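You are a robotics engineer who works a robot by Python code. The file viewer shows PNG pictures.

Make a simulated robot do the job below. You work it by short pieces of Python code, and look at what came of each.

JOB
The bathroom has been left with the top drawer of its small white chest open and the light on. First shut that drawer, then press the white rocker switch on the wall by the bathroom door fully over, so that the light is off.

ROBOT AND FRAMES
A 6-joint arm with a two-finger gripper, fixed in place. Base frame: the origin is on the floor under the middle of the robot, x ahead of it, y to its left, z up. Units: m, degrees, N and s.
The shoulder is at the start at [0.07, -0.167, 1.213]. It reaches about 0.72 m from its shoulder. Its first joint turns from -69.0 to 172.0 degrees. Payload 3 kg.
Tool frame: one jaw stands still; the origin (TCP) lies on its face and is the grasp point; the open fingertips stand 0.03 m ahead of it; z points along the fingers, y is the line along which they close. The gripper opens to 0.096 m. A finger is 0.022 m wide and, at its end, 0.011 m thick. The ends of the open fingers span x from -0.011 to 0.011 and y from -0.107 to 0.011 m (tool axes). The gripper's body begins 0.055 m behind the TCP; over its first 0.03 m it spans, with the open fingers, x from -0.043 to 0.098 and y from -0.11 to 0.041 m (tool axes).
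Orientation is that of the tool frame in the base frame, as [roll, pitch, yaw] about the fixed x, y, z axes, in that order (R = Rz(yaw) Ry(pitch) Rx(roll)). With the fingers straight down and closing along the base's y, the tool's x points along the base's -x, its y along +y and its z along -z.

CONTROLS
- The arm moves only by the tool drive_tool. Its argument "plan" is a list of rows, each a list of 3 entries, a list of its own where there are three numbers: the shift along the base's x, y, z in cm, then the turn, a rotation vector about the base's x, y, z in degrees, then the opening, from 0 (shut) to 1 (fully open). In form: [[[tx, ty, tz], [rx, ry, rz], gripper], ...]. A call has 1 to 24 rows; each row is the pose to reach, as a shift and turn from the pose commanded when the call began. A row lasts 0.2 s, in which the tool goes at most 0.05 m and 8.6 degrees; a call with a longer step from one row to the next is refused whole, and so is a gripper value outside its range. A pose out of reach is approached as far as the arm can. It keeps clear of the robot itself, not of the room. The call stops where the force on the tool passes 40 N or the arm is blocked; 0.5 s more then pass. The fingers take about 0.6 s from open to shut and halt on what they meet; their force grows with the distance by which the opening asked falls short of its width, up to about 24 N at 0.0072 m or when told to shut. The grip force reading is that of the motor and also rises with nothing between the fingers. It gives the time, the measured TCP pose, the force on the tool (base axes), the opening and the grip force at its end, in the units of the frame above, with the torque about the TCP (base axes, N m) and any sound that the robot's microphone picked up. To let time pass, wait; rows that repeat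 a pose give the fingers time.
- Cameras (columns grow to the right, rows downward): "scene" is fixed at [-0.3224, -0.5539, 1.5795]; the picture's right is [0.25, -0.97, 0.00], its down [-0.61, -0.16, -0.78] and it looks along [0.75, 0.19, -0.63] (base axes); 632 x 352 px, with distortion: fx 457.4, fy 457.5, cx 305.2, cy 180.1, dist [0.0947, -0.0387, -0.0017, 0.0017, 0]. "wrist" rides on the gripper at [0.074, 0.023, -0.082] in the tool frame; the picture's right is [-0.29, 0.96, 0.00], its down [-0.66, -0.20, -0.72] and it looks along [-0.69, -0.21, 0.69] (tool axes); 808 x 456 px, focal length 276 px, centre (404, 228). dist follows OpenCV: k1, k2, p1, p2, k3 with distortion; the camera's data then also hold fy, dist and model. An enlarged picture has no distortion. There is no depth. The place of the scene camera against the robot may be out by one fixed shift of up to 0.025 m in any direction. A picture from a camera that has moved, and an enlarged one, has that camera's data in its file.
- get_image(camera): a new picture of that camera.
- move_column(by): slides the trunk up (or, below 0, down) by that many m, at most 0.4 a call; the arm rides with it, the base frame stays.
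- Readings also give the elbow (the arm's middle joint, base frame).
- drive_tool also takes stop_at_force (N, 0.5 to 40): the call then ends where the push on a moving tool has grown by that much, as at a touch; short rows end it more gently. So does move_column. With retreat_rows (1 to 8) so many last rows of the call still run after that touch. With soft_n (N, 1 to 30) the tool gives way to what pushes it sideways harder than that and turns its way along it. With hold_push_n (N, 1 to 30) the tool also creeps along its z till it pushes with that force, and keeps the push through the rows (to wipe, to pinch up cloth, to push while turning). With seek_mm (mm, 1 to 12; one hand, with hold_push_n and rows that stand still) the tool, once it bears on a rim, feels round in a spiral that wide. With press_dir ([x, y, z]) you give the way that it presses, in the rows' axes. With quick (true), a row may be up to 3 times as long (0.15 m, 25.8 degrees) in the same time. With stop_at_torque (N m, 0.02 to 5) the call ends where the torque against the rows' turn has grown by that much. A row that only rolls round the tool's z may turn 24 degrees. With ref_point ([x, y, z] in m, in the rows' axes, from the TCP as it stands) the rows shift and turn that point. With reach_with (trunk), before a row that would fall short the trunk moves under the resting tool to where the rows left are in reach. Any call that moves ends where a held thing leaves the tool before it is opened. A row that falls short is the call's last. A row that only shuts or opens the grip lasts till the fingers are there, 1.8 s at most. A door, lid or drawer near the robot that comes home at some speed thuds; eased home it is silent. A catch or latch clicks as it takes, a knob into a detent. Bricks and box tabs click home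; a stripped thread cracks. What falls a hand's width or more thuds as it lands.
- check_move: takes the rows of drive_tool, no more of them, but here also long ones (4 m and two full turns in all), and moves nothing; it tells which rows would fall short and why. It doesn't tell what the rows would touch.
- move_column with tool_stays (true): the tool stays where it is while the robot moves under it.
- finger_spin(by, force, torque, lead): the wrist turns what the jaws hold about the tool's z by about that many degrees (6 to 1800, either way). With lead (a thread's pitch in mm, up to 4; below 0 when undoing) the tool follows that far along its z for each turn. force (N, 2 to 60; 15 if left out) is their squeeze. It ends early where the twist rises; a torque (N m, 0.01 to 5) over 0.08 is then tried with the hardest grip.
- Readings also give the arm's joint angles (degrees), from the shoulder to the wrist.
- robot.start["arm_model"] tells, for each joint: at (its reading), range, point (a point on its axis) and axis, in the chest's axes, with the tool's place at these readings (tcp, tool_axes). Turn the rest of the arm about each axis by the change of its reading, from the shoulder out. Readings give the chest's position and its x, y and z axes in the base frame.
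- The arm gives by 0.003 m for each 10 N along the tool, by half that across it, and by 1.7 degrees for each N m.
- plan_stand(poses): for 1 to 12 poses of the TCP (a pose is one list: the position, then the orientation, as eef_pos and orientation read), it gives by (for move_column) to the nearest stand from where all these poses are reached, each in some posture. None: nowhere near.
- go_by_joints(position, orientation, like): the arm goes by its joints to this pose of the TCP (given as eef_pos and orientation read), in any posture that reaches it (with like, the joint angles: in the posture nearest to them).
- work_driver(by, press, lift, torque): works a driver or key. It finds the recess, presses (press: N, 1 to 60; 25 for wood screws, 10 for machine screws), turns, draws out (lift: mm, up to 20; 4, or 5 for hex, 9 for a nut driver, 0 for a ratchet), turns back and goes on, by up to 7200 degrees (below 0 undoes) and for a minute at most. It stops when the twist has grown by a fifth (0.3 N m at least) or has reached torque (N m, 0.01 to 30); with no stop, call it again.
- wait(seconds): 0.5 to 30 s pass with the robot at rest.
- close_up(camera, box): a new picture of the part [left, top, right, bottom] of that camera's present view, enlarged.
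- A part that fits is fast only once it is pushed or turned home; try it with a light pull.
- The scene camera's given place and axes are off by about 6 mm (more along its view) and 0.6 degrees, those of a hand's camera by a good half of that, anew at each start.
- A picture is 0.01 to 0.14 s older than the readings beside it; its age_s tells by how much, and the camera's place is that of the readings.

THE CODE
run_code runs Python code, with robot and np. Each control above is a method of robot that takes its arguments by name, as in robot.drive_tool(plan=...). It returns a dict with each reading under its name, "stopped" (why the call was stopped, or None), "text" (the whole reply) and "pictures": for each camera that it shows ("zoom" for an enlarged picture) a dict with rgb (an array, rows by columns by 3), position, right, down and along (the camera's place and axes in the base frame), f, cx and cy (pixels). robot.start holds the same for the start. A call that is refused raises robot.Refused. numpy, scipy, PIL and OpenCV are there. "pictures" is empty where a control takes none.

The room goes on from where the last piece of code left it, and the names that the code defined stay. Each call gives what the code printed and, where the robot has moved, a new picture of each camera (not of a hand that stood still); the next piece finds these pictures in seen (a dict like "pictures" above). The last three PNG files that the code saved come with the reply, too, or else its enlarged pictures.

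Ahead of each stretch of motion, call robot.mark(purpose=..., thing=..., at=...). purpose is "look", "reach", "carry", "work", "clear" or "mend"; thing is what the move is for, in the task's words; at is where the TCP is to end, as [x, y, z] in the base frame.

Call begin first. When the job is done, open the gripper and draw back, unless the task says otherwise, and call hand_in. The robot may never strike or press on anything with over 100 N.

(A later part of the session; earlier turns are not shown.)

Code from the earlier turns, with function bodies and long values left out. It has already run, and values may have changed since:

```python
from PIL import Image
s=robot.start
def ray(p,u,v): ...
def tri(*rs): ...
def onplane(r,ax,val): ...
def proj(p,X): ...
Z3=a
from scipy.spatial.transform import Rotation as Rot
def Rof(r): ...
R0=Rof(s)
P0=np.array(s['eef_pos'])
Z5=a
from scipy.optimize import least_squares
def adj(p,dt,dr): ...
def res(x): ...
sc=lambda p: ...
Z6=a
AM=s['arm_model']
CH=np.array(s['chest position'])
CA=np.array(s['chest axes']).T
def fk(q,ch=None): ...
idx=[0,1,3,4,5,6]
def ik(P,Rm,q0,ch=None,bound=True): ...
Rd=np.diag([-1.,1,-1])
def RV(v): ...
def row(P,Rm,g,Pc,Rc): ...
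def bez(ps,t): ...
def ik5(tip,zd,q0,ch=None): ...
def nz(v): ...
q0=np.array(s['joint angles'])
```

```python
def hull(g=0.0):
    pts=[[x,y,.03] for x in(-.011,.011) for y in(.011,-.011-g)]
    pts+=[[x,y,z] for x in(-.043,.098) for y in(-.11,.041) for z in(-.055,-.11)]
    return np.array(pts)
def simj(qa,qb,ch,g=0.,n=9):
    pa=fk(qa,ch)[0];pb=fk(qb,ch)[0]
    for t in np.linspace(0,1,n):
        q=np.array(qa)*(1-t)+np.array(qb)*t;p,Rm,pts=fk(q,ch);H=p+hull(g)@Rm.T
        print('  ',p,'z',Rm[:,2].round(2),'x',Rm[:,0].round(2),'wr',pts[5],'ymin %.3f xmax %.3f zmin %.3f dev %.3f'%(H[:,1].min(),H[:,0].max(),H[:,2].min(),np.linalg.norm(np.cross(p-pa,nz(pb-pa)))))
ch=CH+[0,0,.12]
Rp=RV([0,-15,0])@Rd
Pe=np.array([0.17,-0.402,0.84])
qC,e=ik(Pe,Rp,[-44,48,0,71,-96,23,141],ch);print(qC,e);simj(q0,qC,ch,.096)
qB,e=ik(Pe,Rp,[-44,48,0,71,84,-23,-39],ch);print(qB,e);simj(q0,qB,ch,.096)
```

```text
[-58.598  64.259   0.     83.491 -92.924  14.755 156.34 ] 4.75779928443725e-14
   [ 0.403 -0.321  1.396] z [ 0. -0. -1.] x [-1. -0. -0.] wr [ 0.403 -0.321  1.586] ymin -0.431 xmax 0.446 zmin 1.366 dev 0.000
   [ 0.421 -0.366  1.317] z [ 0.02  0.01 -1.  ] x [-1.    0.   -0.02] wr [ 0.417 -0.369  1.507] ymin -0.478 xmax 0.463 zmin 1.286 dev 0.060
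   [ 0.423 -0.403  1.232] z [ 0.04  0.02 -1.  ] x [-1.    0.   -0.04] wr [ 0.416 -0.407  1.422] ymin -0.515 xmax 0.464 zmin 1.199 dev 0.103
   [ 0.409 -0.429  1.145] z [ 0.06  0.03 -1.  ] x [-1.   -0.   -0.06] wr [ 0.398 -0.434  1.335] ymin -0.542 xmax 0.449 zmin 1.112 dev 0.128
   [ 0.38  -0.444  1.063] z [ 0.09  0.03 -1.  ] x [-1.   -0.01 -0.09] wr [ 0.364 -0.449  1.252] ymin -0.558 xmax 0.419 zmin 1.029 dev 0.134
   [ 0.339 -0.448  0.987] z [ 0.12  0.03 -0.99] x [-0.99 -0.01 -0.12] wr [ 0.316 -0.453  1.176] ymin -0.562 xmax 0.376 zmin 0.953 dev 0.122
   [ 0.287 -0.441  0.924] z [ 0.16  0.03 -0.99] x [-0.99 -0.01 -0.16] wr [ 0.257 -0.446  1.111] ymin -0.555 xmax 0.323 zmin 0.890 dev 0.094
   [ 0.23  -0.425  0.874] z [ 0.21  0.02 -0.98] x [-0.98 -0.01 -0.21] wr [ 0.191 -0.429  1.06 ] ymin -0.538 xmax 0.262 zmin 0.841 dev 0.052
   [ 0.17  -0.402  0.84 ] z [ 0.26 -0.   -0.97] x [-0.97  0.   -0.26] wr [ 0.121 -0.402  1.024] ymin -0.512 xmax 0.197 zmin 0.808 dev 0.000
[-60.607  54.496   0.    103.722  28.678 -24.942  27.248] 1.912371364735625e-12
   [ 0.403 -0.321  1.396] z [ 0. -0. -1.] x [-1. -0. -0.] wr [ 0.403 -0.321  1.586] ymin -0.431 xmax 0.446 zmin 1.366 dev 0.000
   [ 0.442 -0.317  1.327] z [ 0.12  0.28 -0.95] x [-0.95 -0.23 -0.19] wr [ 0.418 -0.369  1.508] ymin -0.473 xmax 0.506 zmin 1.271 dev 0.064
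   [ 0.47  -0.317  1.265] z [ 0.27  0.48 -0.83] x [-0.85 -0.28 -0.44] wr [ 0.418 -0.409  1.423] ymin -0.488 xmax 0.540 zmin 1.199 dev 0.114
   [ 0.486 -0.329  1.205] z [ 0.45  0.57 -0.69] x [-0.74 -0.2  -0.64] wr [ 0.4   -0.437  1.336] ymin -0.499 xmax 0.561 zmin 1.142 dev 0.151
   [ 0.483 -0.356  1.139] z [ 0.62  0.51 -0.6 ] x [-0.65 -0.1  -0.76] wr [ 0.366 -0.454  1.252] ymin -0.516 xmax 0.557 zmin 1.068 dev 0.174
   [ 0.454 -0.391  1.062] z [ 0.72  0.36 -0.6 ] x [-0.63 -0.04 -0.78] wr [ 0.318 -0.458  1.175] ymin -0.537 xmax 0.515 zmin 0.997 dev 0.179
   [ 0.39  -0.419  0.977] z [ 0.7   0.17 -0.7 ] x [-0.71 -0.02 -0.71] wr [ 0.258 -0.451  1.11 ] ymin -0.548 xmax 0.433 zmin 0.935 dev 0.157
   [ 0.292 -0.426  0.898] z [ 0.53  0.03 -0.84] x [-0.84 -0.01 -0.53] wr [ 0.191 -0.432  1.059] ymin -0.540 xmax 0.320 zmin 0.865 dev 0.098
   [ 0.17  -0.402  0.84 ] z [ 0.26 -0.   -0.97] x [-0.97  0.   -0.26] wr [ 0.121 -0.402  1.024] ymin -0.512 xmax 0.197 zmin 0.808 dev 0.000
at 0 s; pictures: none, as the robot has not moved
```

```python
q=q0.copy()
for dz in(0,.04,.08,.13):
    q,e=ik(fk(q0)[0],fk(q0)[1],q,CH+[0,0,dz],False);print(dz,q.round(1),e)
ch=CH+[0,0,.13]
Rp=RV([0,-18,0])@Rd
Ph=np.array([0.175,-0.354,0.82])
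qC,e=ik(Ph,Rp,[-44,48,0,71,-96,23,141],ch);print(qC,e);simj(q,qC,ch,.096,11)
q=qC
for P in([.185,-.354,.79],[.195,-.354,.768],[.25,-.354,.768],[.3,-.354,.768],[.36,-.354,.768],[.31,-.354,.80],[.28,-.354,.87]):
    q,e=ik(np.array(P),Rp,q,ch);print(P,q.round(0),round(e,3))
qR=q.copy()
for dn,yw in[(0,-12),(-5,-10),(-8,-8)]:
    Rs=RV([0,0,yw])@RV([-(90-dn),0,0])@Rd
    for y in(-.655,-.60):
        qS,e=ik(np.array([.25,y,1.12])-Rs[:,2]*.03,Rs,[-20,66,0,97,-20,-105,15],ch);print(dn,yw,y,qS.round(0),round(e,3))
simj(qR,qS,ch)
```

```text
0 [-11.9 146.3   0.   69.8 -33.1  95.  168.9] 5.353787239521372e-16
0.04 [-11.5 142.5   0.   77.4 -36.7  88.5 172.4] 3.0227733903463114e-14
0.08 [-12.5 138.8   0.   83.3 -40.5  82.6 175.6] 2.332201035187751e-14
0.13 [-15.3 134.5   0.   88.7 -45.4  75.6 179.1] 2.3760614072408202e-14
[ -49.338   50.891    0.      84.804 -117.912   19.775  167.999] 1.417488789868322e-12
   [ 0.403 -0.321  1.276] z [ 0. -0. -1.] x [-1. -0. -0.] wr [ 0.403 -0.321  1.466] ymin -0.431 xmax 0.446 zmin 1.246 dev 0.000
   [ 0.408 -0.348  1.227] z [ 0.04  0.01 -1.  ] x [-1.   -0.01 -0.04] wr [ 0.4   -0.35   1.417] ymin -0.459 xmax 0.449 zmin 1.196 dev 0.035
   [ 0.406 -0.37   1.176] z [ 0.08  0.02 -1.  ] x [-1.   -0.01 -0.08] wr [ 0.391 -0.374  1.365] ymin -0.483 xmax 0.445 zmin 1.142 dev 0.064
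   [ 0.397 -0.388  1.123] z [ 0.11  0.03 -0.99] x [-0.99 -0.01 -0.12] wr [ 0.375 -0.394  1.311] ymin -0.502 xmax 0.435 zmin 1.088 dev 0.086
   [ 0.382 -0.401  1.069] z [ 0.15  0.03 -0.99] x [-0.99 -0.01 -0.15] wr [ 0.353 -0.407  1.257] ymin -0.515 xmax 0.417 zmin 1.035 dev 0.099
   [ 0.359 -0.408  1.017] z [ 0.18  0.03 -0.98] x [-0.98 -0.   -0.18] wr [ 0.325 -0.414  1.204] ymin -0.522 xmax 0.393 zmin 0.982 dev 0.104
   [ 0.331 -0.409  0.968] z [ 0.21  0.03 -0.98] x [-0.98 -0.   -0.21] wr [ 0.291 -0.415  1.154] ymin -0.523 xmax 0.362 zmin 0.933 dev 0.100
   [ 0.297 -0.404  0.923] z [ 0.24  0.03 -0.97] x [-0.97  0.   -0.24] wr [ 0.252 -0.409  1.107] ymin -0.517 xmax 0.327 zmin 0.888 dev 0.087
   [ 0.259 -0.393  0.882] z [ 0.26  0.02 -0.96] x [-0.96  0.   -0.26] wr [ 0.209 -0.397  1.066] ymin -0.505 xmax 0.287 zmin 0.849 dev 0.066
   [ 0.218 -0.376  0.848] z [ 0.29  0.01 -0.96] x [-0.96  0.   -0.29] wr [ 0.164 -0.378  1.03 ] ymin -0.488 xmax 0.244 zmin 0.815 dev 0.036
   [ 0.175 -0.354  0.82 ] z [ 0.31 -0.   -0.95] x [-0.95  0.   -0.31] wr [ 0.116 -0.354  1.001] ymin -0.464 xmax 0.199 zmin 0.788 dev 0.000
[0.185, -0.354, 0.79] [ -41.   42.    0.   75. -113.   22.  152.] 0.0
[0.195, -0.354, 0.768] [ -34.   37.    0.   67. -111.   23.  143.] 0.0
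[0.25, -0.354, 0.768] [ -24.   35.    0.   63. -119.   29.  147.] 0.0
[0.3, -0.354, 0.768] [ -13.   33.    0.   56. -123.   34.  147.] 0.0
[0.36, -0.354, 0.768] [   2.   30.    0.   43. -128.   37.  143.] 0.0
[0.31, -0.354, 0.8] [ -16.   38.    0.   66. -127.   39.  157.] 0.0
[0.28, -0.354, 0.87] [ -33.   56.    0.   87. -117.   37.  172.] 0.87
0 -12 -0.655 [-19.  54.   0.  81. -31. -93.  24.] 0.0
0 -12 -0.6 [ -20.   49.    0.   91.  -37. -102.   20.] 0.0
-5 -10 -0.655 [-18.  52.   0.  77. -39. -91.  26.] 0.0
-5 -10 -0.6 [-20.  47.   0.  88. -44. -99.  22.] 0.0
-8 -8 -0.655 [-19.  51.   0.  75. -43. -89.  29.] 0.0
-8 -8 -0.6 [-22.  46.   0.  86. -48. -98.  24.] 0.0
   [ 0.281 -0.357  0.867] z [ 0.31  0.04 -0.95] x [-0.95 -0.01 -0.31] wr [ 0.222 -0.364  1.048] ymin -0.472 xmax 0.307 zmin 0.835 dev 0.000
   [ 0.345 -0.352  0.903] z [ 0.6   0.05 -0.8 ] x [-0.78 -0.17 -0.6 ] wr [ 0.232 -0.362  1.055] ymin -0.483 xmax 0.374 zmin 0.872 dev 0.072
   [ 0.395 -0.366  0.951] z [ 0.81 -0.02 -0.58] x [-0.56 -0.31 -0.77] wr [ 0.241 -0.362  1.062] ymin -0.500 xmax 0.428 zmin 0.897 dev 0.129
   [ 0.424 -0.399  1.004] z [ 0.92 -0.19 -0.34] x [-0.39 -0.47 -0.8 ] wr [ 0.249 -0.363  1.068] ymin -0.530 xmax 0.456 zmin 0.924 dev 0.164
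   [ 0.429 -0.444  1.052] z [ 0.91 -0.41 -0.12] x [-0.36 -0.6  -0.71] wr [ 0.257 -0.366  1.074] ymin -0.556 xmax 0.462 zmin 0.960 dev 0.172
   [ 0.409 -0.492  1.089] z [ 0.76 -0.64  0.05] x [-0.5  -0.64 -0.58] wr [ 0.264 -0.37   1.08 ] ymin -0.565 xmax 0.442 zmin 0.994 dev 0.154
   [ 0.369 -0.534  1.111] z [ 0.52 -0.84  0.14] x [-0.74 -0.52 -0.42] wr [ 0.27  -0.374  1.084] ymin -0.567 xmax 0.397 zmin 1.017 dev 0.114
   [ 0.314 -0.562  1.119] z [ 0.2  -0.97  0.17] x [-0.94 -0.24 -0.24] wr [ 0.276 -0.379  1.087] ymin -0.595 xmax 0.354 zmin 1.038 dev 0.060
   [ 0.254 -0.571  1.116] z [-0.14 -0.98  0.14] x [-0.99  0.14 -0.  ] wr [ 0.28  -0.384  1.089] ymin -0.603 xmax 0.314 zmin 1.060 dev 0.000
at 0 s; pictures: none, as the robot has not moved
```

```python
for Pm in([.39,-.35,.97],[.38,-.36,.95],[.39,-.37,.97],[.37,-.354,.93]):
    Pm=np.array(Pm)
    qm,e=ik(Pm,Rp,[10,55,0,90,-120,90,170],CH,False);print(Pm,qm.round(0),round(e,3))
    q=qm
    for dz in(.04,.08,.13):
        q,e=ik(Pm,Rp,q,CH+[0,0,dz],False);print('   ',dz,q.round(0),round(e,3))
    for t in np.linspace(.2,1,5):
        P=bez([Pm,[.25,-.354,.87],[.14,-.354,.84],[.195,-.354,.768]],t)
        q,e=ik(P,Rp,q,ch,False);print('   ',P,q.round(0),round(e,3))
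```

```text
[ 0.39 -0.35  0.97] [-13.  92.   0. 102. -96.  61. 194.] 0.67
    0.04 [ -14.   84.    0.  101. -103.   59.  192.] 0.0
    0.08 [ -10.   70.    0.   98. -114.   64.  188.] 0.0
    0.13 [  -9.   58.    0.   92. -122.   64.  181.] 0.0
    [ 0.311 -0.352  0.918] [ -32.   67.    0.   96. -119.   42.  188.] 0.0
    [ 0.245 -0.353  0.876] [ -46.   66.    0.   95. -123.   29.  190.] 0.0
    [ 0.2   -0.354  0.841] [ -49.   58.    0.   90. -123.   23.  180.] 0.0
    [ 0.181 -0.354  0.807] [ -45.   47.    0.   81. -116.   21.  161.] 0.0
    [ 0.195 -0.354  0.768] [ -34.   37.    0.   67. -111.   23.  143.] 0.0
[ 0.38 -0.36  0.95] [-17.  92.   0. 100. -96.  58. 192.] 1.229
    0.04 [-26.  92.   0.  99. -97.  47. 192.] 0.108
    0.08 [-50. 112.   0.  95. -79.  21. 192.] 0.0
    0.13 [-69. 121.   0.  90. -52.   4. 173.] 0.0
    [ 0.306 -0.357  0.907] [-78. 109.   0. 100. -26. -13. 135.] 0.0
    [ 0.243 -0.355  0.872] [-91. 115.   0.  95. -55. -22. 169.] 0.0
    [ 0.199 -0.354  0.84 ] [-106.  123.    0.   90.  -58.  -34.  181.] 0.0
    [ 0.181 -0.354  0.807] [-118.  132.    0.   82.  -55.  -41.  190.] 0.0
    [ 0.195 -0.354  0.768] [-126.  141.    0.   68.  -54.  -39.  201.] 0.0
[ 0.39 -0.37  0.97] [-13.  91.   0.  97. -94.  62. 189.] 1.095
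    0.04 [-21.  91.   0.  97. -94.  52. 189.] 0.213
    0.08 [ -13.   73.    0.   94. -109.   61.  184.] 0.0
    0.13 [  -9.   60.    0.   88. -119.   62.  178.] 0.0
    [ 0.311 -0.362  0.918] [ -33.   68.    0.   94. -116.   40.  186.] 0.0
    [ 0.245 -0.357  0.876] [ -46.   67.    0.   95. -121.   28.  189.] 0.0
    [ 0.2   -0.355  0.841] [ -49.   58.    0.   90. -122.   23.  180.] 0.0
    [ 0.181 -0.354  0.807] [ -45.   47.    0.   81. -116.   21.  161.] 0.0
    [ 0.195 -0.354  0.768] [ -34.   37.    0.   67. -111.   23.  143.] 0.0
[ 0.37  -0.354  0.93 ] [-22.  92.   0. 102. -98.  53. 195.] 1.292
    0.04 [-34.  97.   0. 100. -96.  38. 196.] 0.0
    0.08 [-56. 116.   0.  95. -81.  14. 197.] 0.0
    0.13 [-74. 122.   0.  91. -38.  -3. 160.] 0.0
    [ 0.3   -0.354  0.897] [-82. 115.   0.  96. -43. -13. 157.] 0.0
    [ 0.241 -0.354  0.868] [-93. 116.   0.  94. -55. -23. 171.] 0.0
    [ 0.198 -0.354  0.839] [-107.  123.    0.   89.  -57.  -34.  181.] 0.0
    [ 0.181 -0.354  0.807] [-118.  132.    0.   82.  -55.  -41.  190.] 0.0
    [ 0.195 -0.354  0.768] [-126.  141.    0.   68.  -54.  -39.  201.] 0.0
at 0 s; pictures: none, as the robot has not moved
```

```python
P1=np.array([.405,-.335,1.22]);R1=RV([0,-4,0])@RV([0,0,22])@Rd
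q,e=ik(P1,R1,q0,CH,False);print(q.round(0),e)
for dz in(.04,.08,.13):
    q,e=ik(P1,R1,q,CH+[0,0,dz],False);print('   ',dz,q.round(0),round(e,3))
Rp=RV([0,-18,0])@RV([0,0,22])@Rd
Ph=np.array([0.18,-0.362,0.805])
qC,e=ik(Ph,Rp,[-44,48,0,71,-96,23,141],ch);print(qC,e);simj(q,qC,ch,0,13)
qq=qC
for P in([.2,-.362,.77],[.25,-.362,.768],[.3,-.362,.768],[.36,-.362,.768],[.31,-.362,.80],[.28,-.362,.85]):
    qq,e=ik(np.array(P),Rp,qq,ch);print(P,qq.round(0),round(e,3))
print(np.array([.35,-.362,.768])+hull()@Rp.T)
print(robot.check_move(plan=[row(P1,R1,0,P0,R0)])['text'])
```

```text
[ -9. 137.   0.  81. -42.  84. 152.] 3.867497720788213e-11
    0.04 [-10. 133.   0.  86. -46.  79. 155.] 0.0
    0.08 [-13. 129.   0.  90. -51.  74. 158.] 0.0
    0.13 [-17. 126.   0.  93. -55.  67. 160.] 0.0
[ -44.886   46.226    0.      78.256 -111.169   20.665  133.377] 1.7590171203909202e-14
   [ 0.405 -0.335  1.22 ] z [ 0.07 -0.   -1.  ] x [-0.92 -0.37 -0.06] wr [ 0.392 -0.335  1.41 ] ymin -0.474 xmax 0.482 zmin 1.189 dev 0.000
   [ 0.408 -0.352  1.187] z [ 0.11  0.03 -0.99] x [-0.92 -0.38 -0.11] wr [ 0.387 -0.357  1.375] ymin -0.494 xmax 0.484 zmin 1.155 dev 0.024
   [ 0.408 -0.367  1.151] z [ 0.15  0.05 -0.99] x [-0.91 -0.39 -0.16] wr [ 0.379 -0.376  1.339] ymin -0.512 xmax 0.481 zmin 1.120 dev 0.045
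   [ 0.403 -0.381  1.114] z [ 0.19  0.06 -0.98] x [-0.9  -0.39 -0.19] wr [ 0.368 -0.392  1.301] ymin -0.527 xmax 0.475 zmin 1.083 dev 0.063
   [ 0.394 -0.392  1.077] z [ 0.22  0.07 -0.97] x [-0.89 -0.38 -0.23] wr [ 0.353 -0.405  1.262] ymin -0.539 xmax 0.463 zmin 1.045 dev 0.076
   [ 0.38  -0.4    1.038] z [ 0.24  0.08 -0.97] x [-0.89 -0.38 -0.25] wr [ 0.334 -0.415  1.222] ymin -0.547 xmax 0.448 zmin 1.006 dev 0.086
   [ 0.363 -0.406  1.   ] z [ 0.27  0.07 -0.96] x [-0.89 -0.38 -0.27] wr [ 0.312 -0.42   1.182] ymin -0.553 xmax 0.428 zmin 0.968 dev 0.090
   [ 0.34  -0.409  0.962] z [ 0.29  0.07 -0.96] x [-0.88 -0.37 -0.29] wr [ 0.286 -0.421  1.144] ymin -0.554 xmax 0.404 zmin 0.930 dev 0.088
   [ 0.314 -0.407  0.926] z [ 0.3   0.06 -0.95] x [-0.88 -0.37 -0.3 ] wr [ 0.258 -0.418  1.107] ymin -0.552 xmax 0.376 zmin 0.893 dev 0.082
   [ 0.285 -0.402  0.891] z [ 0.31  0.04 -0.95] x [-0.88 -0.37 -0.3 ] wr [ 0.226 -0.411  1.072] ymin -0.545 xmax 0.346 zmin 0.859 dev 0.070
   [ 0.252 -0.393  0.859] z [ 0.31  0.03 -0.95] x [-0.88 -0.37 -0.3 ] wr [ 0.193 -0.399  1.04 ] ymin -0.535 xmax 0.312 zmin 0.827 dev 0.052
   [ 0.217 -0.38   0.83 ] z [ 0.31  0.02 -0.95] x [-0.88 -0.37 -0.3 ] wr [ 0.158 -0.383  1.011] ymin -0.520 xmax 0.277 zmin 0.798 dev 0.029
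   [ 0.18  -0.362  0.805] z [ 0.31 -0.   -0.95] x [-0.88 -0.37 -0.29] wr [ 0.121 -0.362  0.986] ymin -0.501 xmax 0.240 zmin 0.772 dev 0.000
[0.2, -0.362, 0.77] [ -34.   37.    0.   66. -109.   23.  119.] 0.0
[0.25, -0.362, 0.768] [ -23.   36.    0.   61. -116.   29.  122.] 0.0
[0.3, -0.362, 0.768] [ -12.   34.    0.   54. -121.   34.  123.] 0.0
[0.36, -0.362, 0.768] [   3.   30.    0.   41. -126.   37.  118.] 0.0
[0.31, -0.362, 0.8] [ -16.   38.    0.   65. -125.   39.  133.] 0.0
[0.28, -0.362, 0.85] [ -31.   52.    0.   83. -121.   38.  149.] 0.0
[[ 0.365 -0.348  0.741]
 [ 0.373 -0.368  0.744]
 [ 0.346 -0.356  0.735]
 [ 0.353 -0.376  0.738]
 [ 0.41  -0.448  0.845]
 [ 0.393 -0.448  0.898]
 [ 0.356 -0.308  0.828]
 [ 0.339 -0.308  0.88 ]
 [ 0.286 -0.501  0.805]
 [ 0.269 -0.501  0.857]
 [ 0.232 -0.361  0.787]
 [ 0.215 -0.361  0.84 ]]
every row is in reach
at 0 s; pictures: scene, wrist
```

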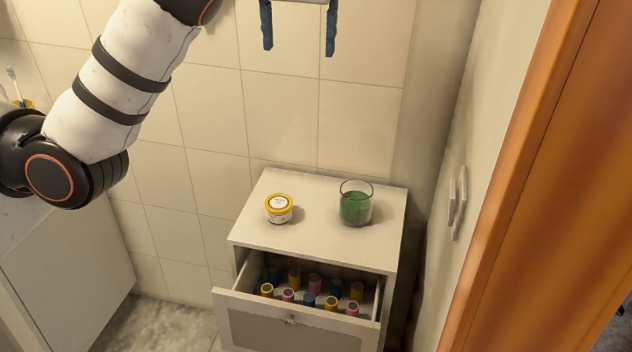

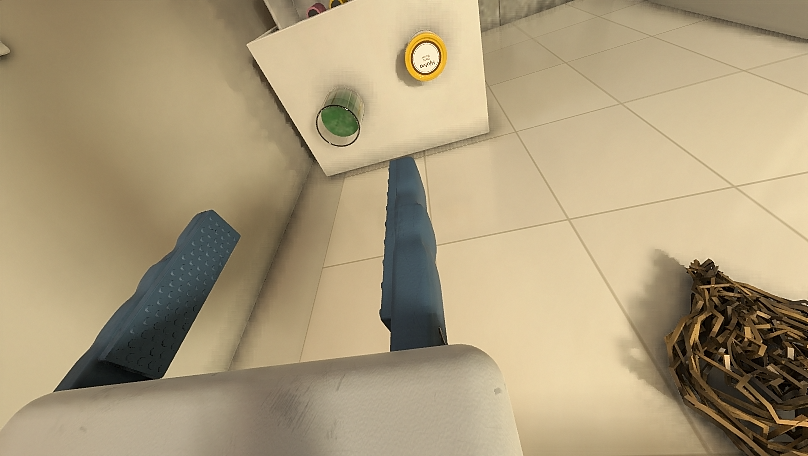

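```python
from scipy.spatial.transform import Slerp
def slerp(Ra,Rb,t): return RV(Rot.from_matrix(Rb@Ra.T).as_rotvec(degrees=True)*t)@Ra
robot.mark(purpose='reach',thing='top drawer of the small white chest',at=[0.18,-0.362,0.81])
ts=[.15,.42,.7,.9,1]
r=robot.drive_tool(plan=[row(P0+(P1-P0)*t,slerp(R0,R1,t),g,P0,R0) for t,g in zip(ts,[.75,.5,.25,0,0])]);print(r['text'])
W1=r['pictures'].get('wrist')
if not r['stopped']:
    r=robot.move_column(by=0.13,tool_stays=True);print(r['text'])
```

```text
clock: 2.1
eef_pos: [0.4034, -0.3343, 1.2202]
orientation: [-178.4, 3.6, -157.7]
wrist_force: [-0.9, -1.1, 0.2]
ft_torque: [-0.02, 0.0, 0.0]
finger_gap: 0.0001
grip_force: 18.1
joint angles: [-8.4, 137.8, 0.0, 81.9, -41.6, 83.7, 152.3]
elbow: [0.125, -0.343, 1.4003]
joints allow a turn about the tool's z of: [20.0, -320.0]
trunk travel left (down, up): [-0.791, 0.149]
chest position: [-0.0004, -0.0021, 1.2126]
chest axes: [[1.0, 0.0, -0.0004], [0.0, 1.0, 0.0023], [0.0004, -0.0023, 1.0]]
clock: 4.6
eef_pos: [0.4032, -0.3348, 1.2201]
orientation: [-178.4, 3.6, -157.7]
wrist_force: [-0.1, 0.9, 0.3]
ft_torque: [-0.02, 0.01, -0.02]
finger_gap: 0.0001
grip_force: 18.0
joint angles: [-16.3, 126.0, 0.0, 94.0, -55.6, 67.5, 161.4]
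elbow: [0.1399, -0.3796, 1.4802]
trunk travel left (down, up): [-0.921, 0.019]
chest position: [0.0017, -0.0033, 1.341]
chest axes: [[1.0, 0.0, -0.0005], [0.0, 1.0, 0.0025], [0.0005, -0.0025, 1.0]]
at 5 s; pictures: scene, wrist
```

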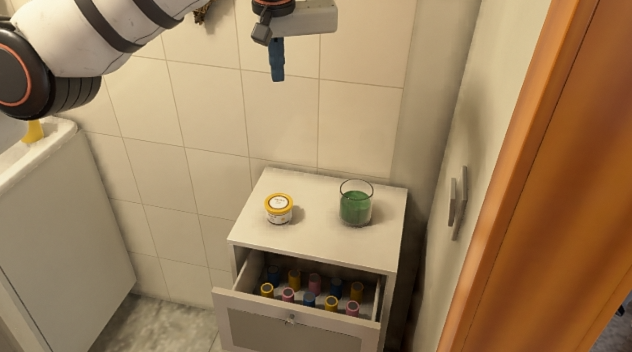

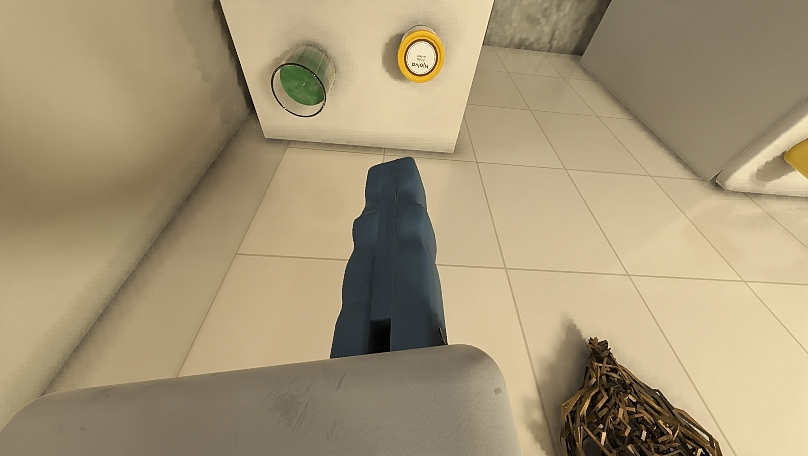

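```python
def eul(Rm): return Rot.from_matrix(Rm).as_euler('xyz',degrees=True).tolist()
Ph=np.array([0.18,-0.362,0.815])
ch=np.array(r['chest position'])
qC,e=ik(Ph,Rp,qC,ch);print(qC,e)
robot.mark(purpose='reach',thing='top drawer of the small white chest',at=Ph.tolist())
r=robot.go_by_joints(position=Ph.tolist(),orientation=eul(Rp),like=qC.tolist());print(r['text'])
```

```text
[ -47.954   49.843    0.      82.156 -113.525   19.856  140.1  ] 3.871612863065417e-14
clock: 7.8
eef_pos: [0.1799, -0.363, 0.8146]
orientation: [-173.2, 16.7, -157.2]
wrist_force: [0.5, 0.4, 0.5]
ft_torque: [-0.01, -0.04, 0.02]
finger_gap: 0.0001
grip_force: 17.9
joint angles: [-47.1, 49.0, 0.0, 81.8, -114.3, 20.4, 140.2]
elbow: [-0.0377, -0.3627, 1.204]
trunk travel left (down, up): [-0.921, 0.019]
chest position: [-0.001, -0.0036, 1.3433]
chest axes: [[1.0, 0.0, 0.0007], [0.0, 1.0, 0.0025], [-0.0007, -0.0025, 1.0]]
at 8 s; pictures: scene, wrist
```

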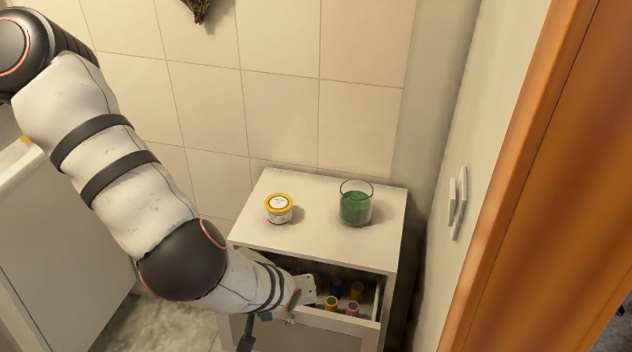

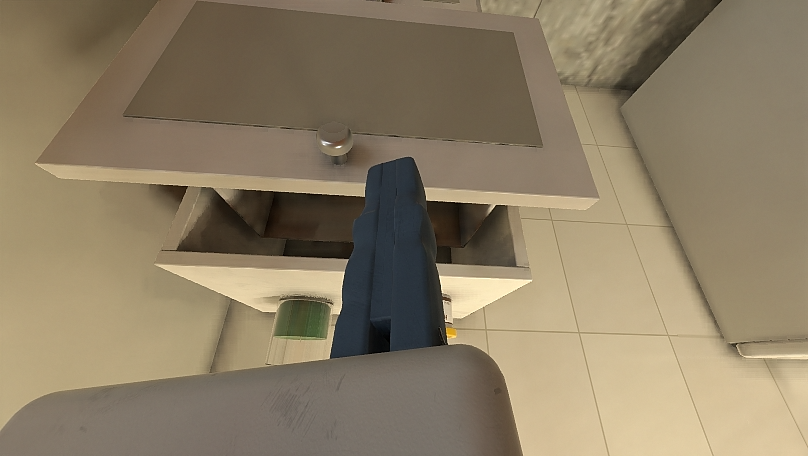

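```python
W2=seen['wrist']
np.set_printoptions(precision=4)
for n,a,b in [('dTL',(73,278),(599,198)),('dTR',(1137,513),(35,163)),('pTL',(173,378),(542,147)),('pTR',(1021,568),(123,116)),('pBL',(213,610),(513,32)),('knob',(566,482),(333,132))]:
    print(n,tri(ray(sc(Z3),a[0]/2,a[1]/2),ray(W2,*b)))
for n,a,b in [('FL',(103,462),(533,280)),('FR',(1094,655),(155,264))]:
    print(n,tri(ray(sc(Z5),a[0]/2,a[1]/2),ray(W2,*b)))
```

```text
dTL (array([ 0.2385, -0.2207,  0.7601]), [0.0003, 0.0003])
dTR (array([ 0.2314, -0.5815,  0.767 ]), [0.0006, 0.0006])
pTL (array([ 0.2393, -0.2524,  0.7147]), [0.001, 0.001])
pTR (array([ 0.2297, -0.5485,  0.7264]), [0.0005, 0.0005])
pBL (array([ 0.2518, -0.2447,  0.5439]), [0.0017, 0.0017])
knob (array([ 0.2073, -0.4035,  0.75  ]), [0.0022, 0.0022])
FL (array([ 0.3711, -0.205 ,  0.7835]), [0.0004, 0.0004])
FR (array([ 0.3663, -0.5992,  0.7867]), [0.0008, 0.0008])
at 8 s; pictures: none, as the robot has not moved
```

```python
Pc=Ph.copy();Rc=Rp.copy()
path=[(.183,.803),(.191,.785),(.200,.773),(.207,.768),(.212,.768),(.217,.768)]+[(x,.768) for x in(.224,.233,.244,.256,.268,.280,.292,.303,.313,.321,.327,.331)]
robot.mark(purpose='work',thing='top drawer of the small white chest',at=[0.35,-0.362,0.768])
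r=robot.drive_tool(plan=[row([x,-.362,z],Rp,0,Pc,Rc) for x,z in path]);print(r['text'])
```

```text
clock: 11.8
eef_pos: [0.3284, -0.3632, 0.7664]
orientation: [-173.4, 16.4, -157.5]
wrist_force: [-4.4, 0.3, 0.1]
ft_torque: [-0.04, 0.08, -0.04]
finger_gap: 0.0001
grip_force: 17.8
joint angles: [-4.8, 31.6, 0.0, 48.1, -124.5, 36.0, 121.7]
elbow: [0.0819, -0.3062, 1.1184]
joints allow a turn about the tool's z of: [50.0, -290.0]
trunk travel left (down, up): [-0.921, 0.019]
chest position: [-0.0011, -0.0032, 1.3433]
chest axes: [[1.0, -0.0001, 0.0007], [0.0001, 1.0, 0.0022], [-0.0007, -0.0022, 1.0]]
at 12 s; pictures: scene, wrist
```

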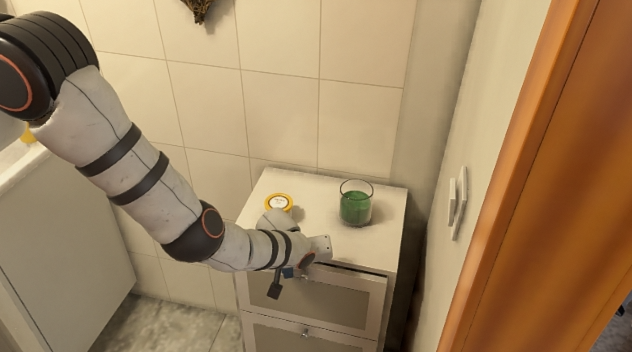

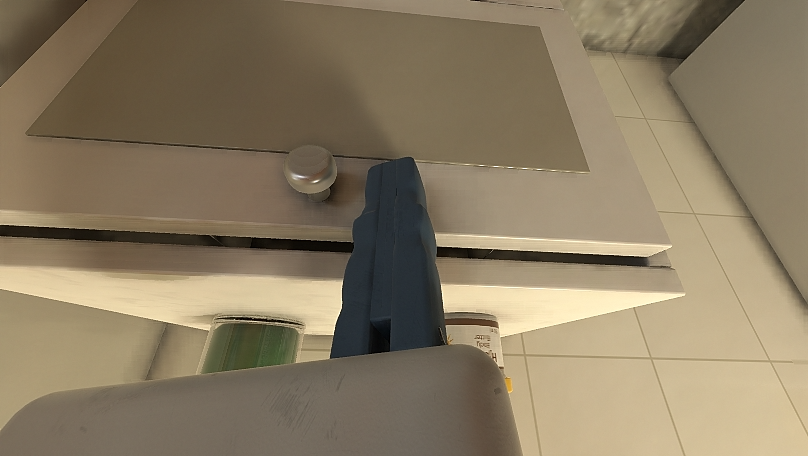

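```python
r=robot.drive_tool(plan=[[[d,0,0],[0,0,0],0] for d in(.4,.8,1.2,1.5,1.75,2.0,2.2,2.4,2.6,2.8,3.0,3.2)],stop_at_force=7);print(r['text'])
a=robot.close_up(camera='scene',box=[300,250,420,352])['pictures']['zoom']
Image.fromarray(a['rgb']).resize((1264,702),Image.LANCZOS).save('a.png')
```

```text
clock: 13.0
eef_pos: [0.3325, -0.3615, 0.767]
orientation: [-173.7, 15.9, -157.4]
wrist_force: [-2.0, -1.4, -0.5]
ft_torque: [-0.01, 0.07, -0.06]
finger_gap: 0.0001
grip_force: 18.3
joint angles: [-3.9, 31.4, 0.0, 47.8, -125.8, 36.9, 122.7]
elbow: [0.0822, -0.3065, 1.1209]
joints allow a turn about the tool's z of: [50.0, -290.0]
trunk travel left (down, up): [-0.921, 0.019]
chest position: [-0.001, -0.0035, 1.3433]
chest axes: [[1.0, 0.0003, 0.0008], [-0.0003, 1.0, 0.0025], [-0.0008, -0.0025, 1.0]]
heard: thud
stopped in row 3: the force on the tool changed by as much as was asked; the commanded pose now lies on the row's line, as far along as the tool got
at 13 s; pictures: scene, wrist, a.png
```

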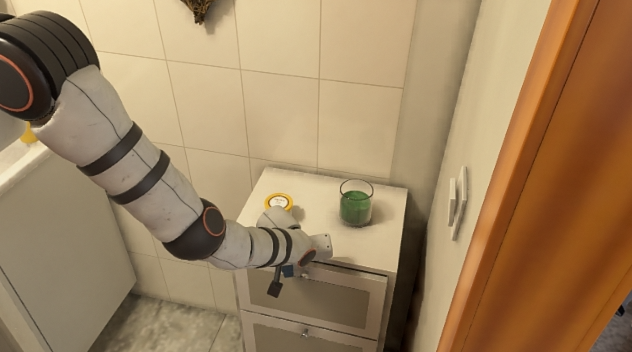

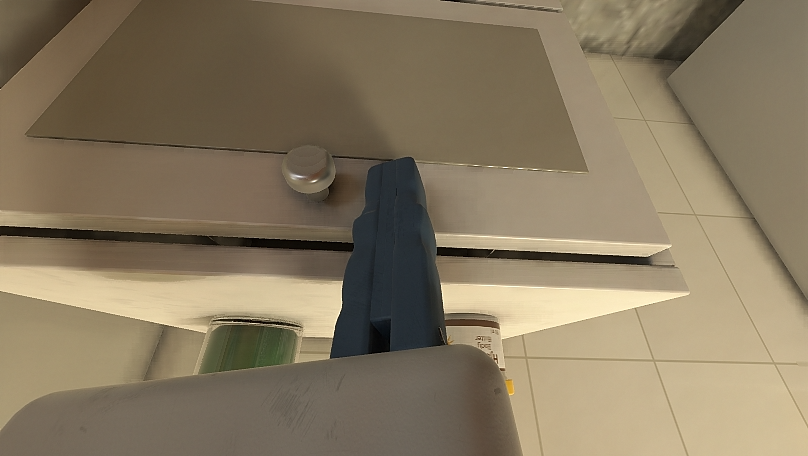

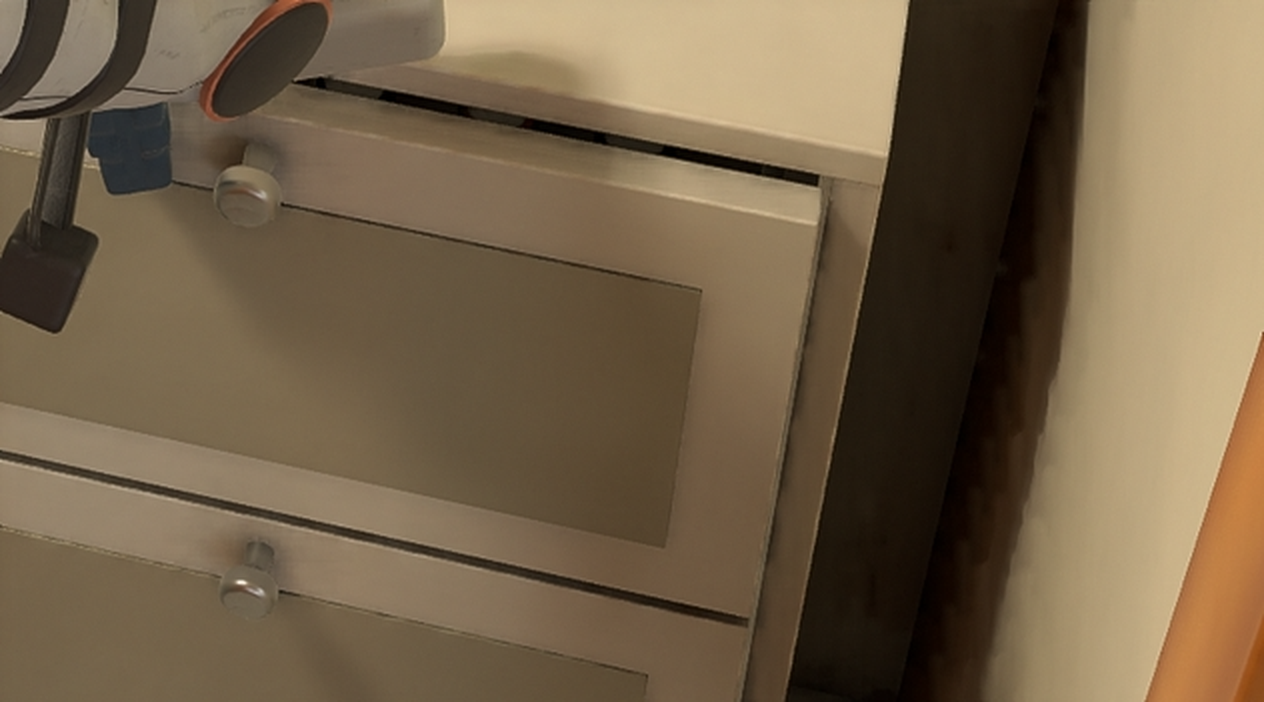

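```python
a=robot.close_up(camera='scene',box=[220,280,300,340])['pictures']['zoom'];Z7=a
Image.fromarray(a['rgb']).resize((1264,702),Image.LANCZOS).save('a.png')
a=robot.close_up(camera='wrist',box=[480,0,640,90])['pictures']['zoom']
Image.fromarray(a['rgb']).save('b.png')
a=robot.close_up(camera='scene',box=[315,250,400,290])['pictures']['zoom']
im=(255*(a['rgb']/255.)**.55).astype('uint8')
Image.fromarray(im).resize((1264,702),Image.LANCZOS).save('c.png')
```

```text
at 13 s; pictures: a.png, b.png, c.png
```

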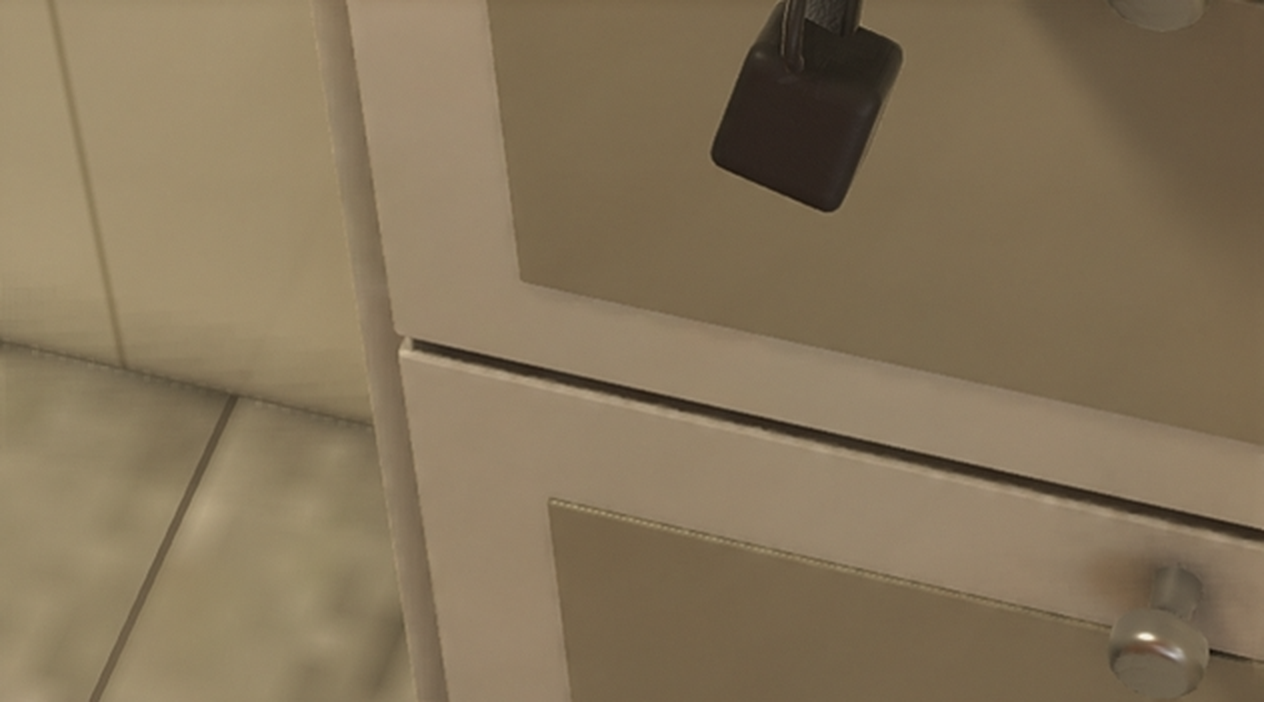

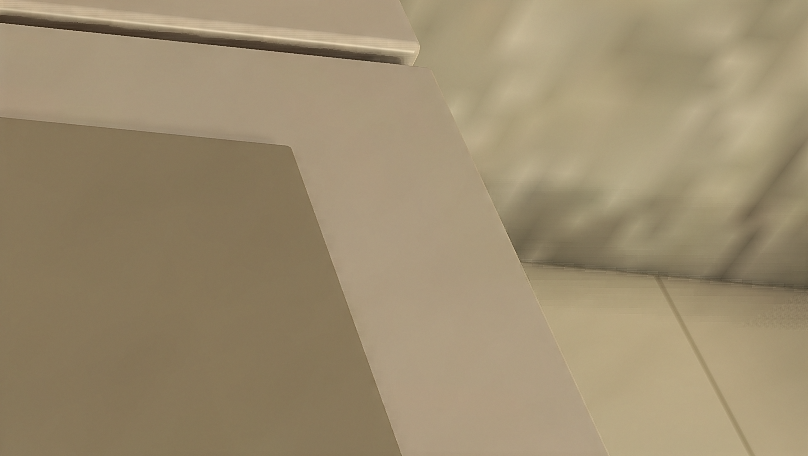

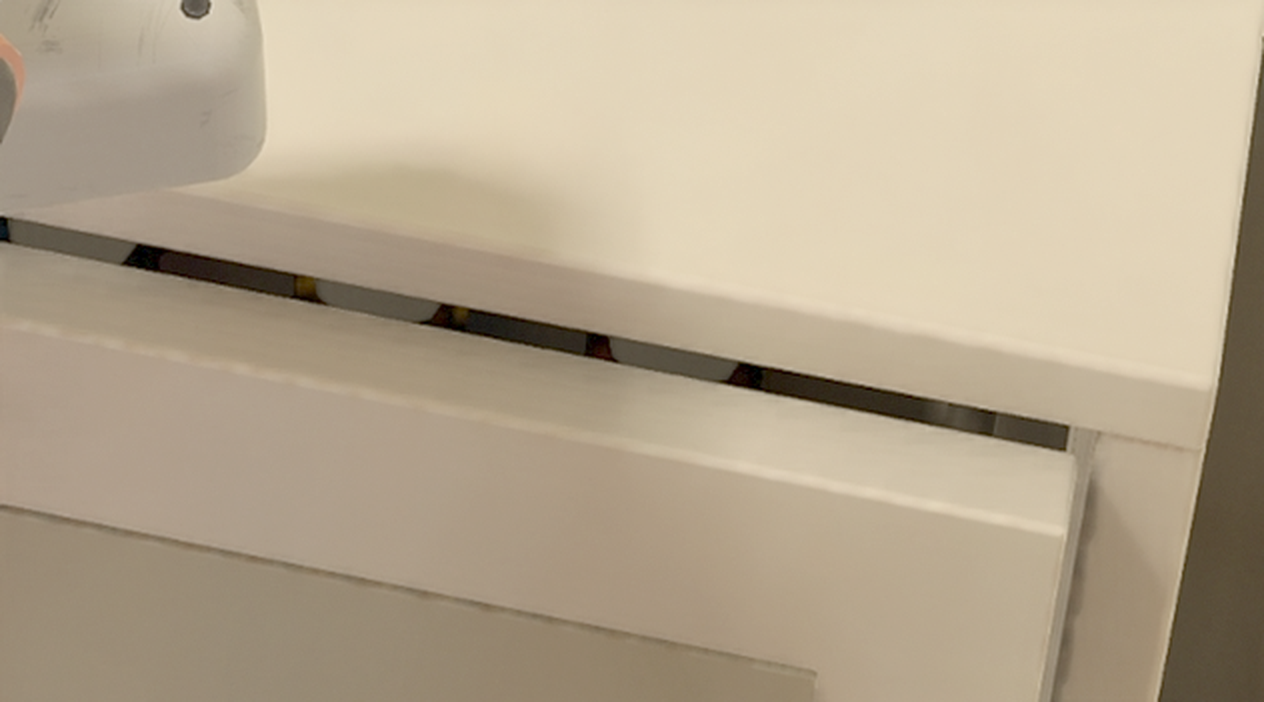

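```python
np.set_printoptions(precision=3)
ch=np.array(r['chest position'])
Pr=np.array([.275,-.368,.855])
qR,e=ik(Pr,Rp,r['joint angles'],ch);print(qR,e)
for dn,yw in[(0,0),(0,-5),(0,-8)]:
    Rs=RV([0,0,yw])@RV([-(90-dn),0,0])@Rd
    for y in(-.66,-.595):
        qS,e=ik(np.array([.25,y,1.12])-Rs[:,2]*.03,Rs,[-20,54,0,85,-30,-95,24],ch);print(dn,yw,y,qS.round(0),round(e,3))
Rs=RV([0,0,-3])@RV([-90,0,0])@Rd
Ps=np.array([.25,-.595,1.12])-Rs[:,2]*.03
qS,e=ik(Ps,Rs,qS,ch);print(qS,e)
simj(qR,qS,ch,0,13)
```

```text
[ -32.492   54.049    0.      84.024 -119.475   36.268  149.803] 1.5629758590596366e-12
0 0 -0.66 [-50.  78.   0.  92. -13. -93.  50.] 0.125
0 0 -0.595 [ -41.   63.    0.  102.  -28. -101.   35.] 0.0
0 -5 -0.66 [-32.  63.   0.  87. -25. -91.  33.] 0.0
0 -5 -0.595 [ -30.   54.    0.   98.  -34. -101.   26.] 0.0
0 -8 -0.66 [-25.  58.   0.  84. -28. -92.  29.] 0.0
0 -8 -0.595 [ -25.   51.    0.   95.  -36. -101.   22.] 0.0
[ -34.023   57.036    0.      99.654  -31.875 -100.712   28.978] 1.919556679799103e-12
   [ 0.275 -0.368  0.855] z [ 0.31 -0.   -0.95] x [-0.88 -0.37 -0.29] wr [ 0.216 -0.368  1.036] ymin -0.507 xmax 0.335 zmin 0.822 dev 0.000
   [ 0.318 -0.358  0.881] z [ 0.51  0.04 -0.86] x [-0.76 -0.44 -0.47] wr [ 0.222 -0.365  1.045] ymin -0.504 xmax 0.367 zmin 0.848 dev 0.050
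   [ 0.356 -0.356  0.915] z [ 0.68  0.04 -0.73] x [-0.63 -0.49 -0.6 ] wr [ 0.227 -0.363  1.054] ymin -0.504 xmax 0.388 zmin 0.882 dev 0.095
   [ 0.386 -0.364  0.952] z [ 0.81 -0.01 -0.59] x [-0.5  -0.54 -0.68] wr [ 0.233 -0.362  1.063] ymin -0.509 xmax 0.420 zmin 0.899 dev 0.131
   [ 0.407 -0.381  0.99 ] z [ 0.9  -0.1  -0.43] x [-0.4  -0.59 -0.7 ] wr [ 0.237 -0.361  1.072] ymin -0.521 xmax 0.441 zmin 0.922 dev 0.157
   [ 0.418 -0.405  1.026] z [ 0.93 -0.23 -0.28] x [-0.37 -0.63 -0.68] wr [ 0.241 -0.362  1.08 ] ymin -0.536 xmax 0.450 zmin 0.947 dev 0.170
   [ 0.419 -0.434  1.058] z [ 0.91 -0.38 -0.16] x [-0.39 -0.67 -0.64] wr [ 0.245 -0.362  1.088] ymin -0.549 xmax 0.452 zmin 0.973 dev 0.171
   [ 0.409 -0.466  1.083] z [ 0.84 -0.54 -0.06] x [-0.47 -0.67 -0.58] wr [ 0.249 -0.364  1.095] ymin -0.558 xmax 0.442 zmin 0.997 dev 0.161
   [ 0.389 -0.497  1.102] z [ 0.72 -0.69  0.  ] x [-0.6  -0.62 -0.51] wr [ 0.252 -0.365  1.102] ymin -0.560 xmax 0.421 zmin 1.017 dev 0.140
   [ 0.362 -0.525  1.113] z [ 0.56 -0.83  0.03] x [-0.74 -0.52 -0.42] wr [ 0.255 -0.368  1.107] ymin -0.557 xmax 0.391 zmin 1.032 dev 0.112
   [ 0.328 -0.546  1.119] z [ 0.37 -0.93  0.04] x [-0.88 -0.37 -0.31] wr [ 0.257 -0.37   1.112] ymin -0.579 xmax 0.358 zmin 1.046 dev 0.077
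   [ 0.291 -0.56   1.121] z [ 0.16 -0.99  0.02] x [-0.97 -0.17 -0.17] wr [ 0.26  -0.373  1.117] ymin -0.592 xmax 0.331 zmin 1.061 dev 0.039
   [ 0.252 -0.565  1.12 ] z [-0.05 -1.    0.  ] x [-1.    0.05 -0.  ] wr [ 0.261 -0.375  1.12 ] ymin -0.596 xmax 0.300 zmin 1.079 dev 0.000
at 13 s; pictures: none, as the robot has not moved
```

```python
Pc=np.array([.3335,-.362,.768])
Pr=np.array([.285,-.365,.85])
robot.mark(purpose='clear',thing='top drawer of the small white chest',at=Pr.tolist())
r=robot.drive_tool(plan=[row(bez([Pc,[.29,-.362,.785],Pr],t),Rp,0,Pc,Rp) for t in(.2,.48,.76,1)]);print(r['text'])
Rs=RV([0,0,-8])@RV([-90,0,0])@Rd
Ps=np.array([.25,-.595,1.12])-Rs[:,2]*.03
qS,e=ik(Ps,Rs,qS,ch);print(qS,e)
if not r['stopped']:
    robot.mark(purpose='reach',thing='white rocker switch',at=Ps.tolist())
    r=robot.go_by_joints(position=Ps.tolist(),orientation=eul(Rs),like=qS.tolist());print(r['text'])
```

```text
clock: 14.3
eef_pos: [0.2842, -0.3634, 0.8496]
orientation: [-172.8, 16.9, -157.0]
wrist_force: [0.4, 0.6, 0.4]
ft_torque: [0.0, 0.01, -0.03]
finger_gap: 0.0001
grip_force: 18.7
joint angles: [-29.8, 51.3, 0.0, 83.3, -122.6, 38.0, 149.8]
elbow: [0.0116, -0.3716, 1.1883]
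joints allow a turn about the tool's z of: [20.0, -320.0]
trunk travel left (down, up): [-0.921, 0.019]
chest position: [-0.0006, -0.0036, 1.3433]
chest axes: [[1.0, 0.0, 0.0004], [0.0, 1.0, 0.0025], [-0.0004, -0.0025, 1.0]]
[ -25.389   50.947    0.      95.272  -36.118 -101.493   22.481] 1.488958630485873e-10
clock: 17.4
eef_pos: [0.2543, -0.5645, 1.1215]
orientation: [-90.1, 0.0, 172.1]
wrist_force: [-0.9, -0.2, 0.4]
ft_torque: [-0.01, 0.01, 0.0]
finger_gap: 0.0001
grip_force: 17.8
joint angles: [-25.7, 51.1, 0.0, 96.0, -36.1, -102.1, 22.4]
elbow: [0.0238, -0.3736, 1.1817]
trunk travel left (down, up): [-0.921, 0.019]
chest position: [-0.0007, -0.0035, 1.3432]
chest axes: [[1.0, 0.0, 0.0002], [0.0, 1.0, 0.0026], [-0.0002, -0.0026, 1.0]]
at 17 s; pictures: scene, wrist
```

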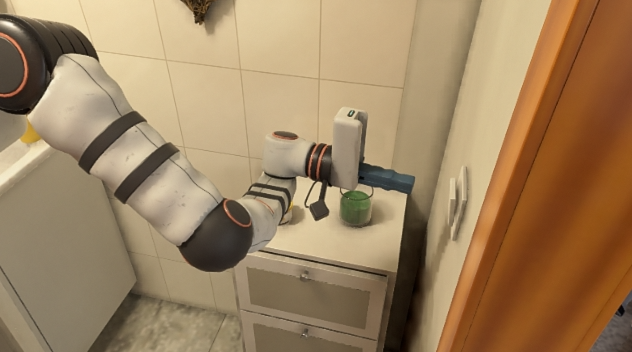

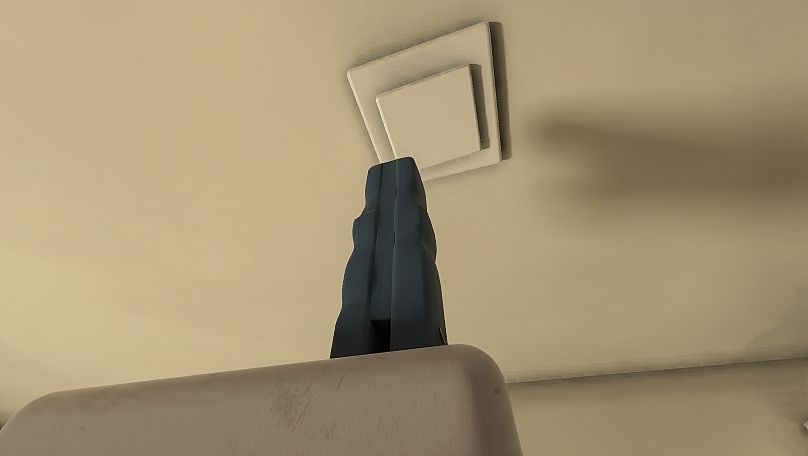

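```python
W3=seen['wrist']
WZ3=robot.close_up(camera='wrist',box=[300,10,560,190])['pictures']['zoom']
Image.fromarray(WZ3['rgb']).save('a.png')
Z8=robot.close_up(camera='scene',box=[380,155,490,245])['pictures']['zoom']
Image.fromarray(Z8['rgb']).resize((1264,702),Image.LANCZOS).save('b.png')
np.set_printoptions(precision=4)
for n,a,b in [('rocker near top',(864,484),(376,96)),('rocker near bot',(834,815),(469,65)),('plate near top',(1005,492),(347,71)),('plate near bot',(872,990),(487,22))]:
    print(n,tri(ray(sc(Z6),a[0]/3,a[1]/3),ray(W3,*b)))
Pn=np.array(r['eef_pos']);Rn=Rof(r)
for t in([.011,.011,.03],[.011,-.011,.03],[-.011,-.011,.03]): print(t,proj(sc(Z8),Pn+Rn@t)*2,proj(WZ3,Pn+Rn@t))
```

```text
rocker near top (array([ 0.2226, -0.6448,  1.1299]), [0.0017, 0.0017])
rocker near bot (array([ 0.224 , -0.652 ,  1.0763]), [0.0011, 0.0011])
plate near top (array([ 0.2074, -0.6575,  1.1442]), [0.0016, 0.0016])
plate near bot (array([ 0.2082, -0.6592,  1.0633]), [0.001, 0.001])
[0.011, 0.011, 0.03] [457.5751 312.4443] [373.0546 347.0226]
[0.011, -0.011, 0.03] [474.8591 224.8766] [256.5682 378.9306]
[-0.011, -0.011, 0.03] [497.9672 159.2026] [296.8329 468.7229]
at 17 s; pictures: a.png, b.png
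```

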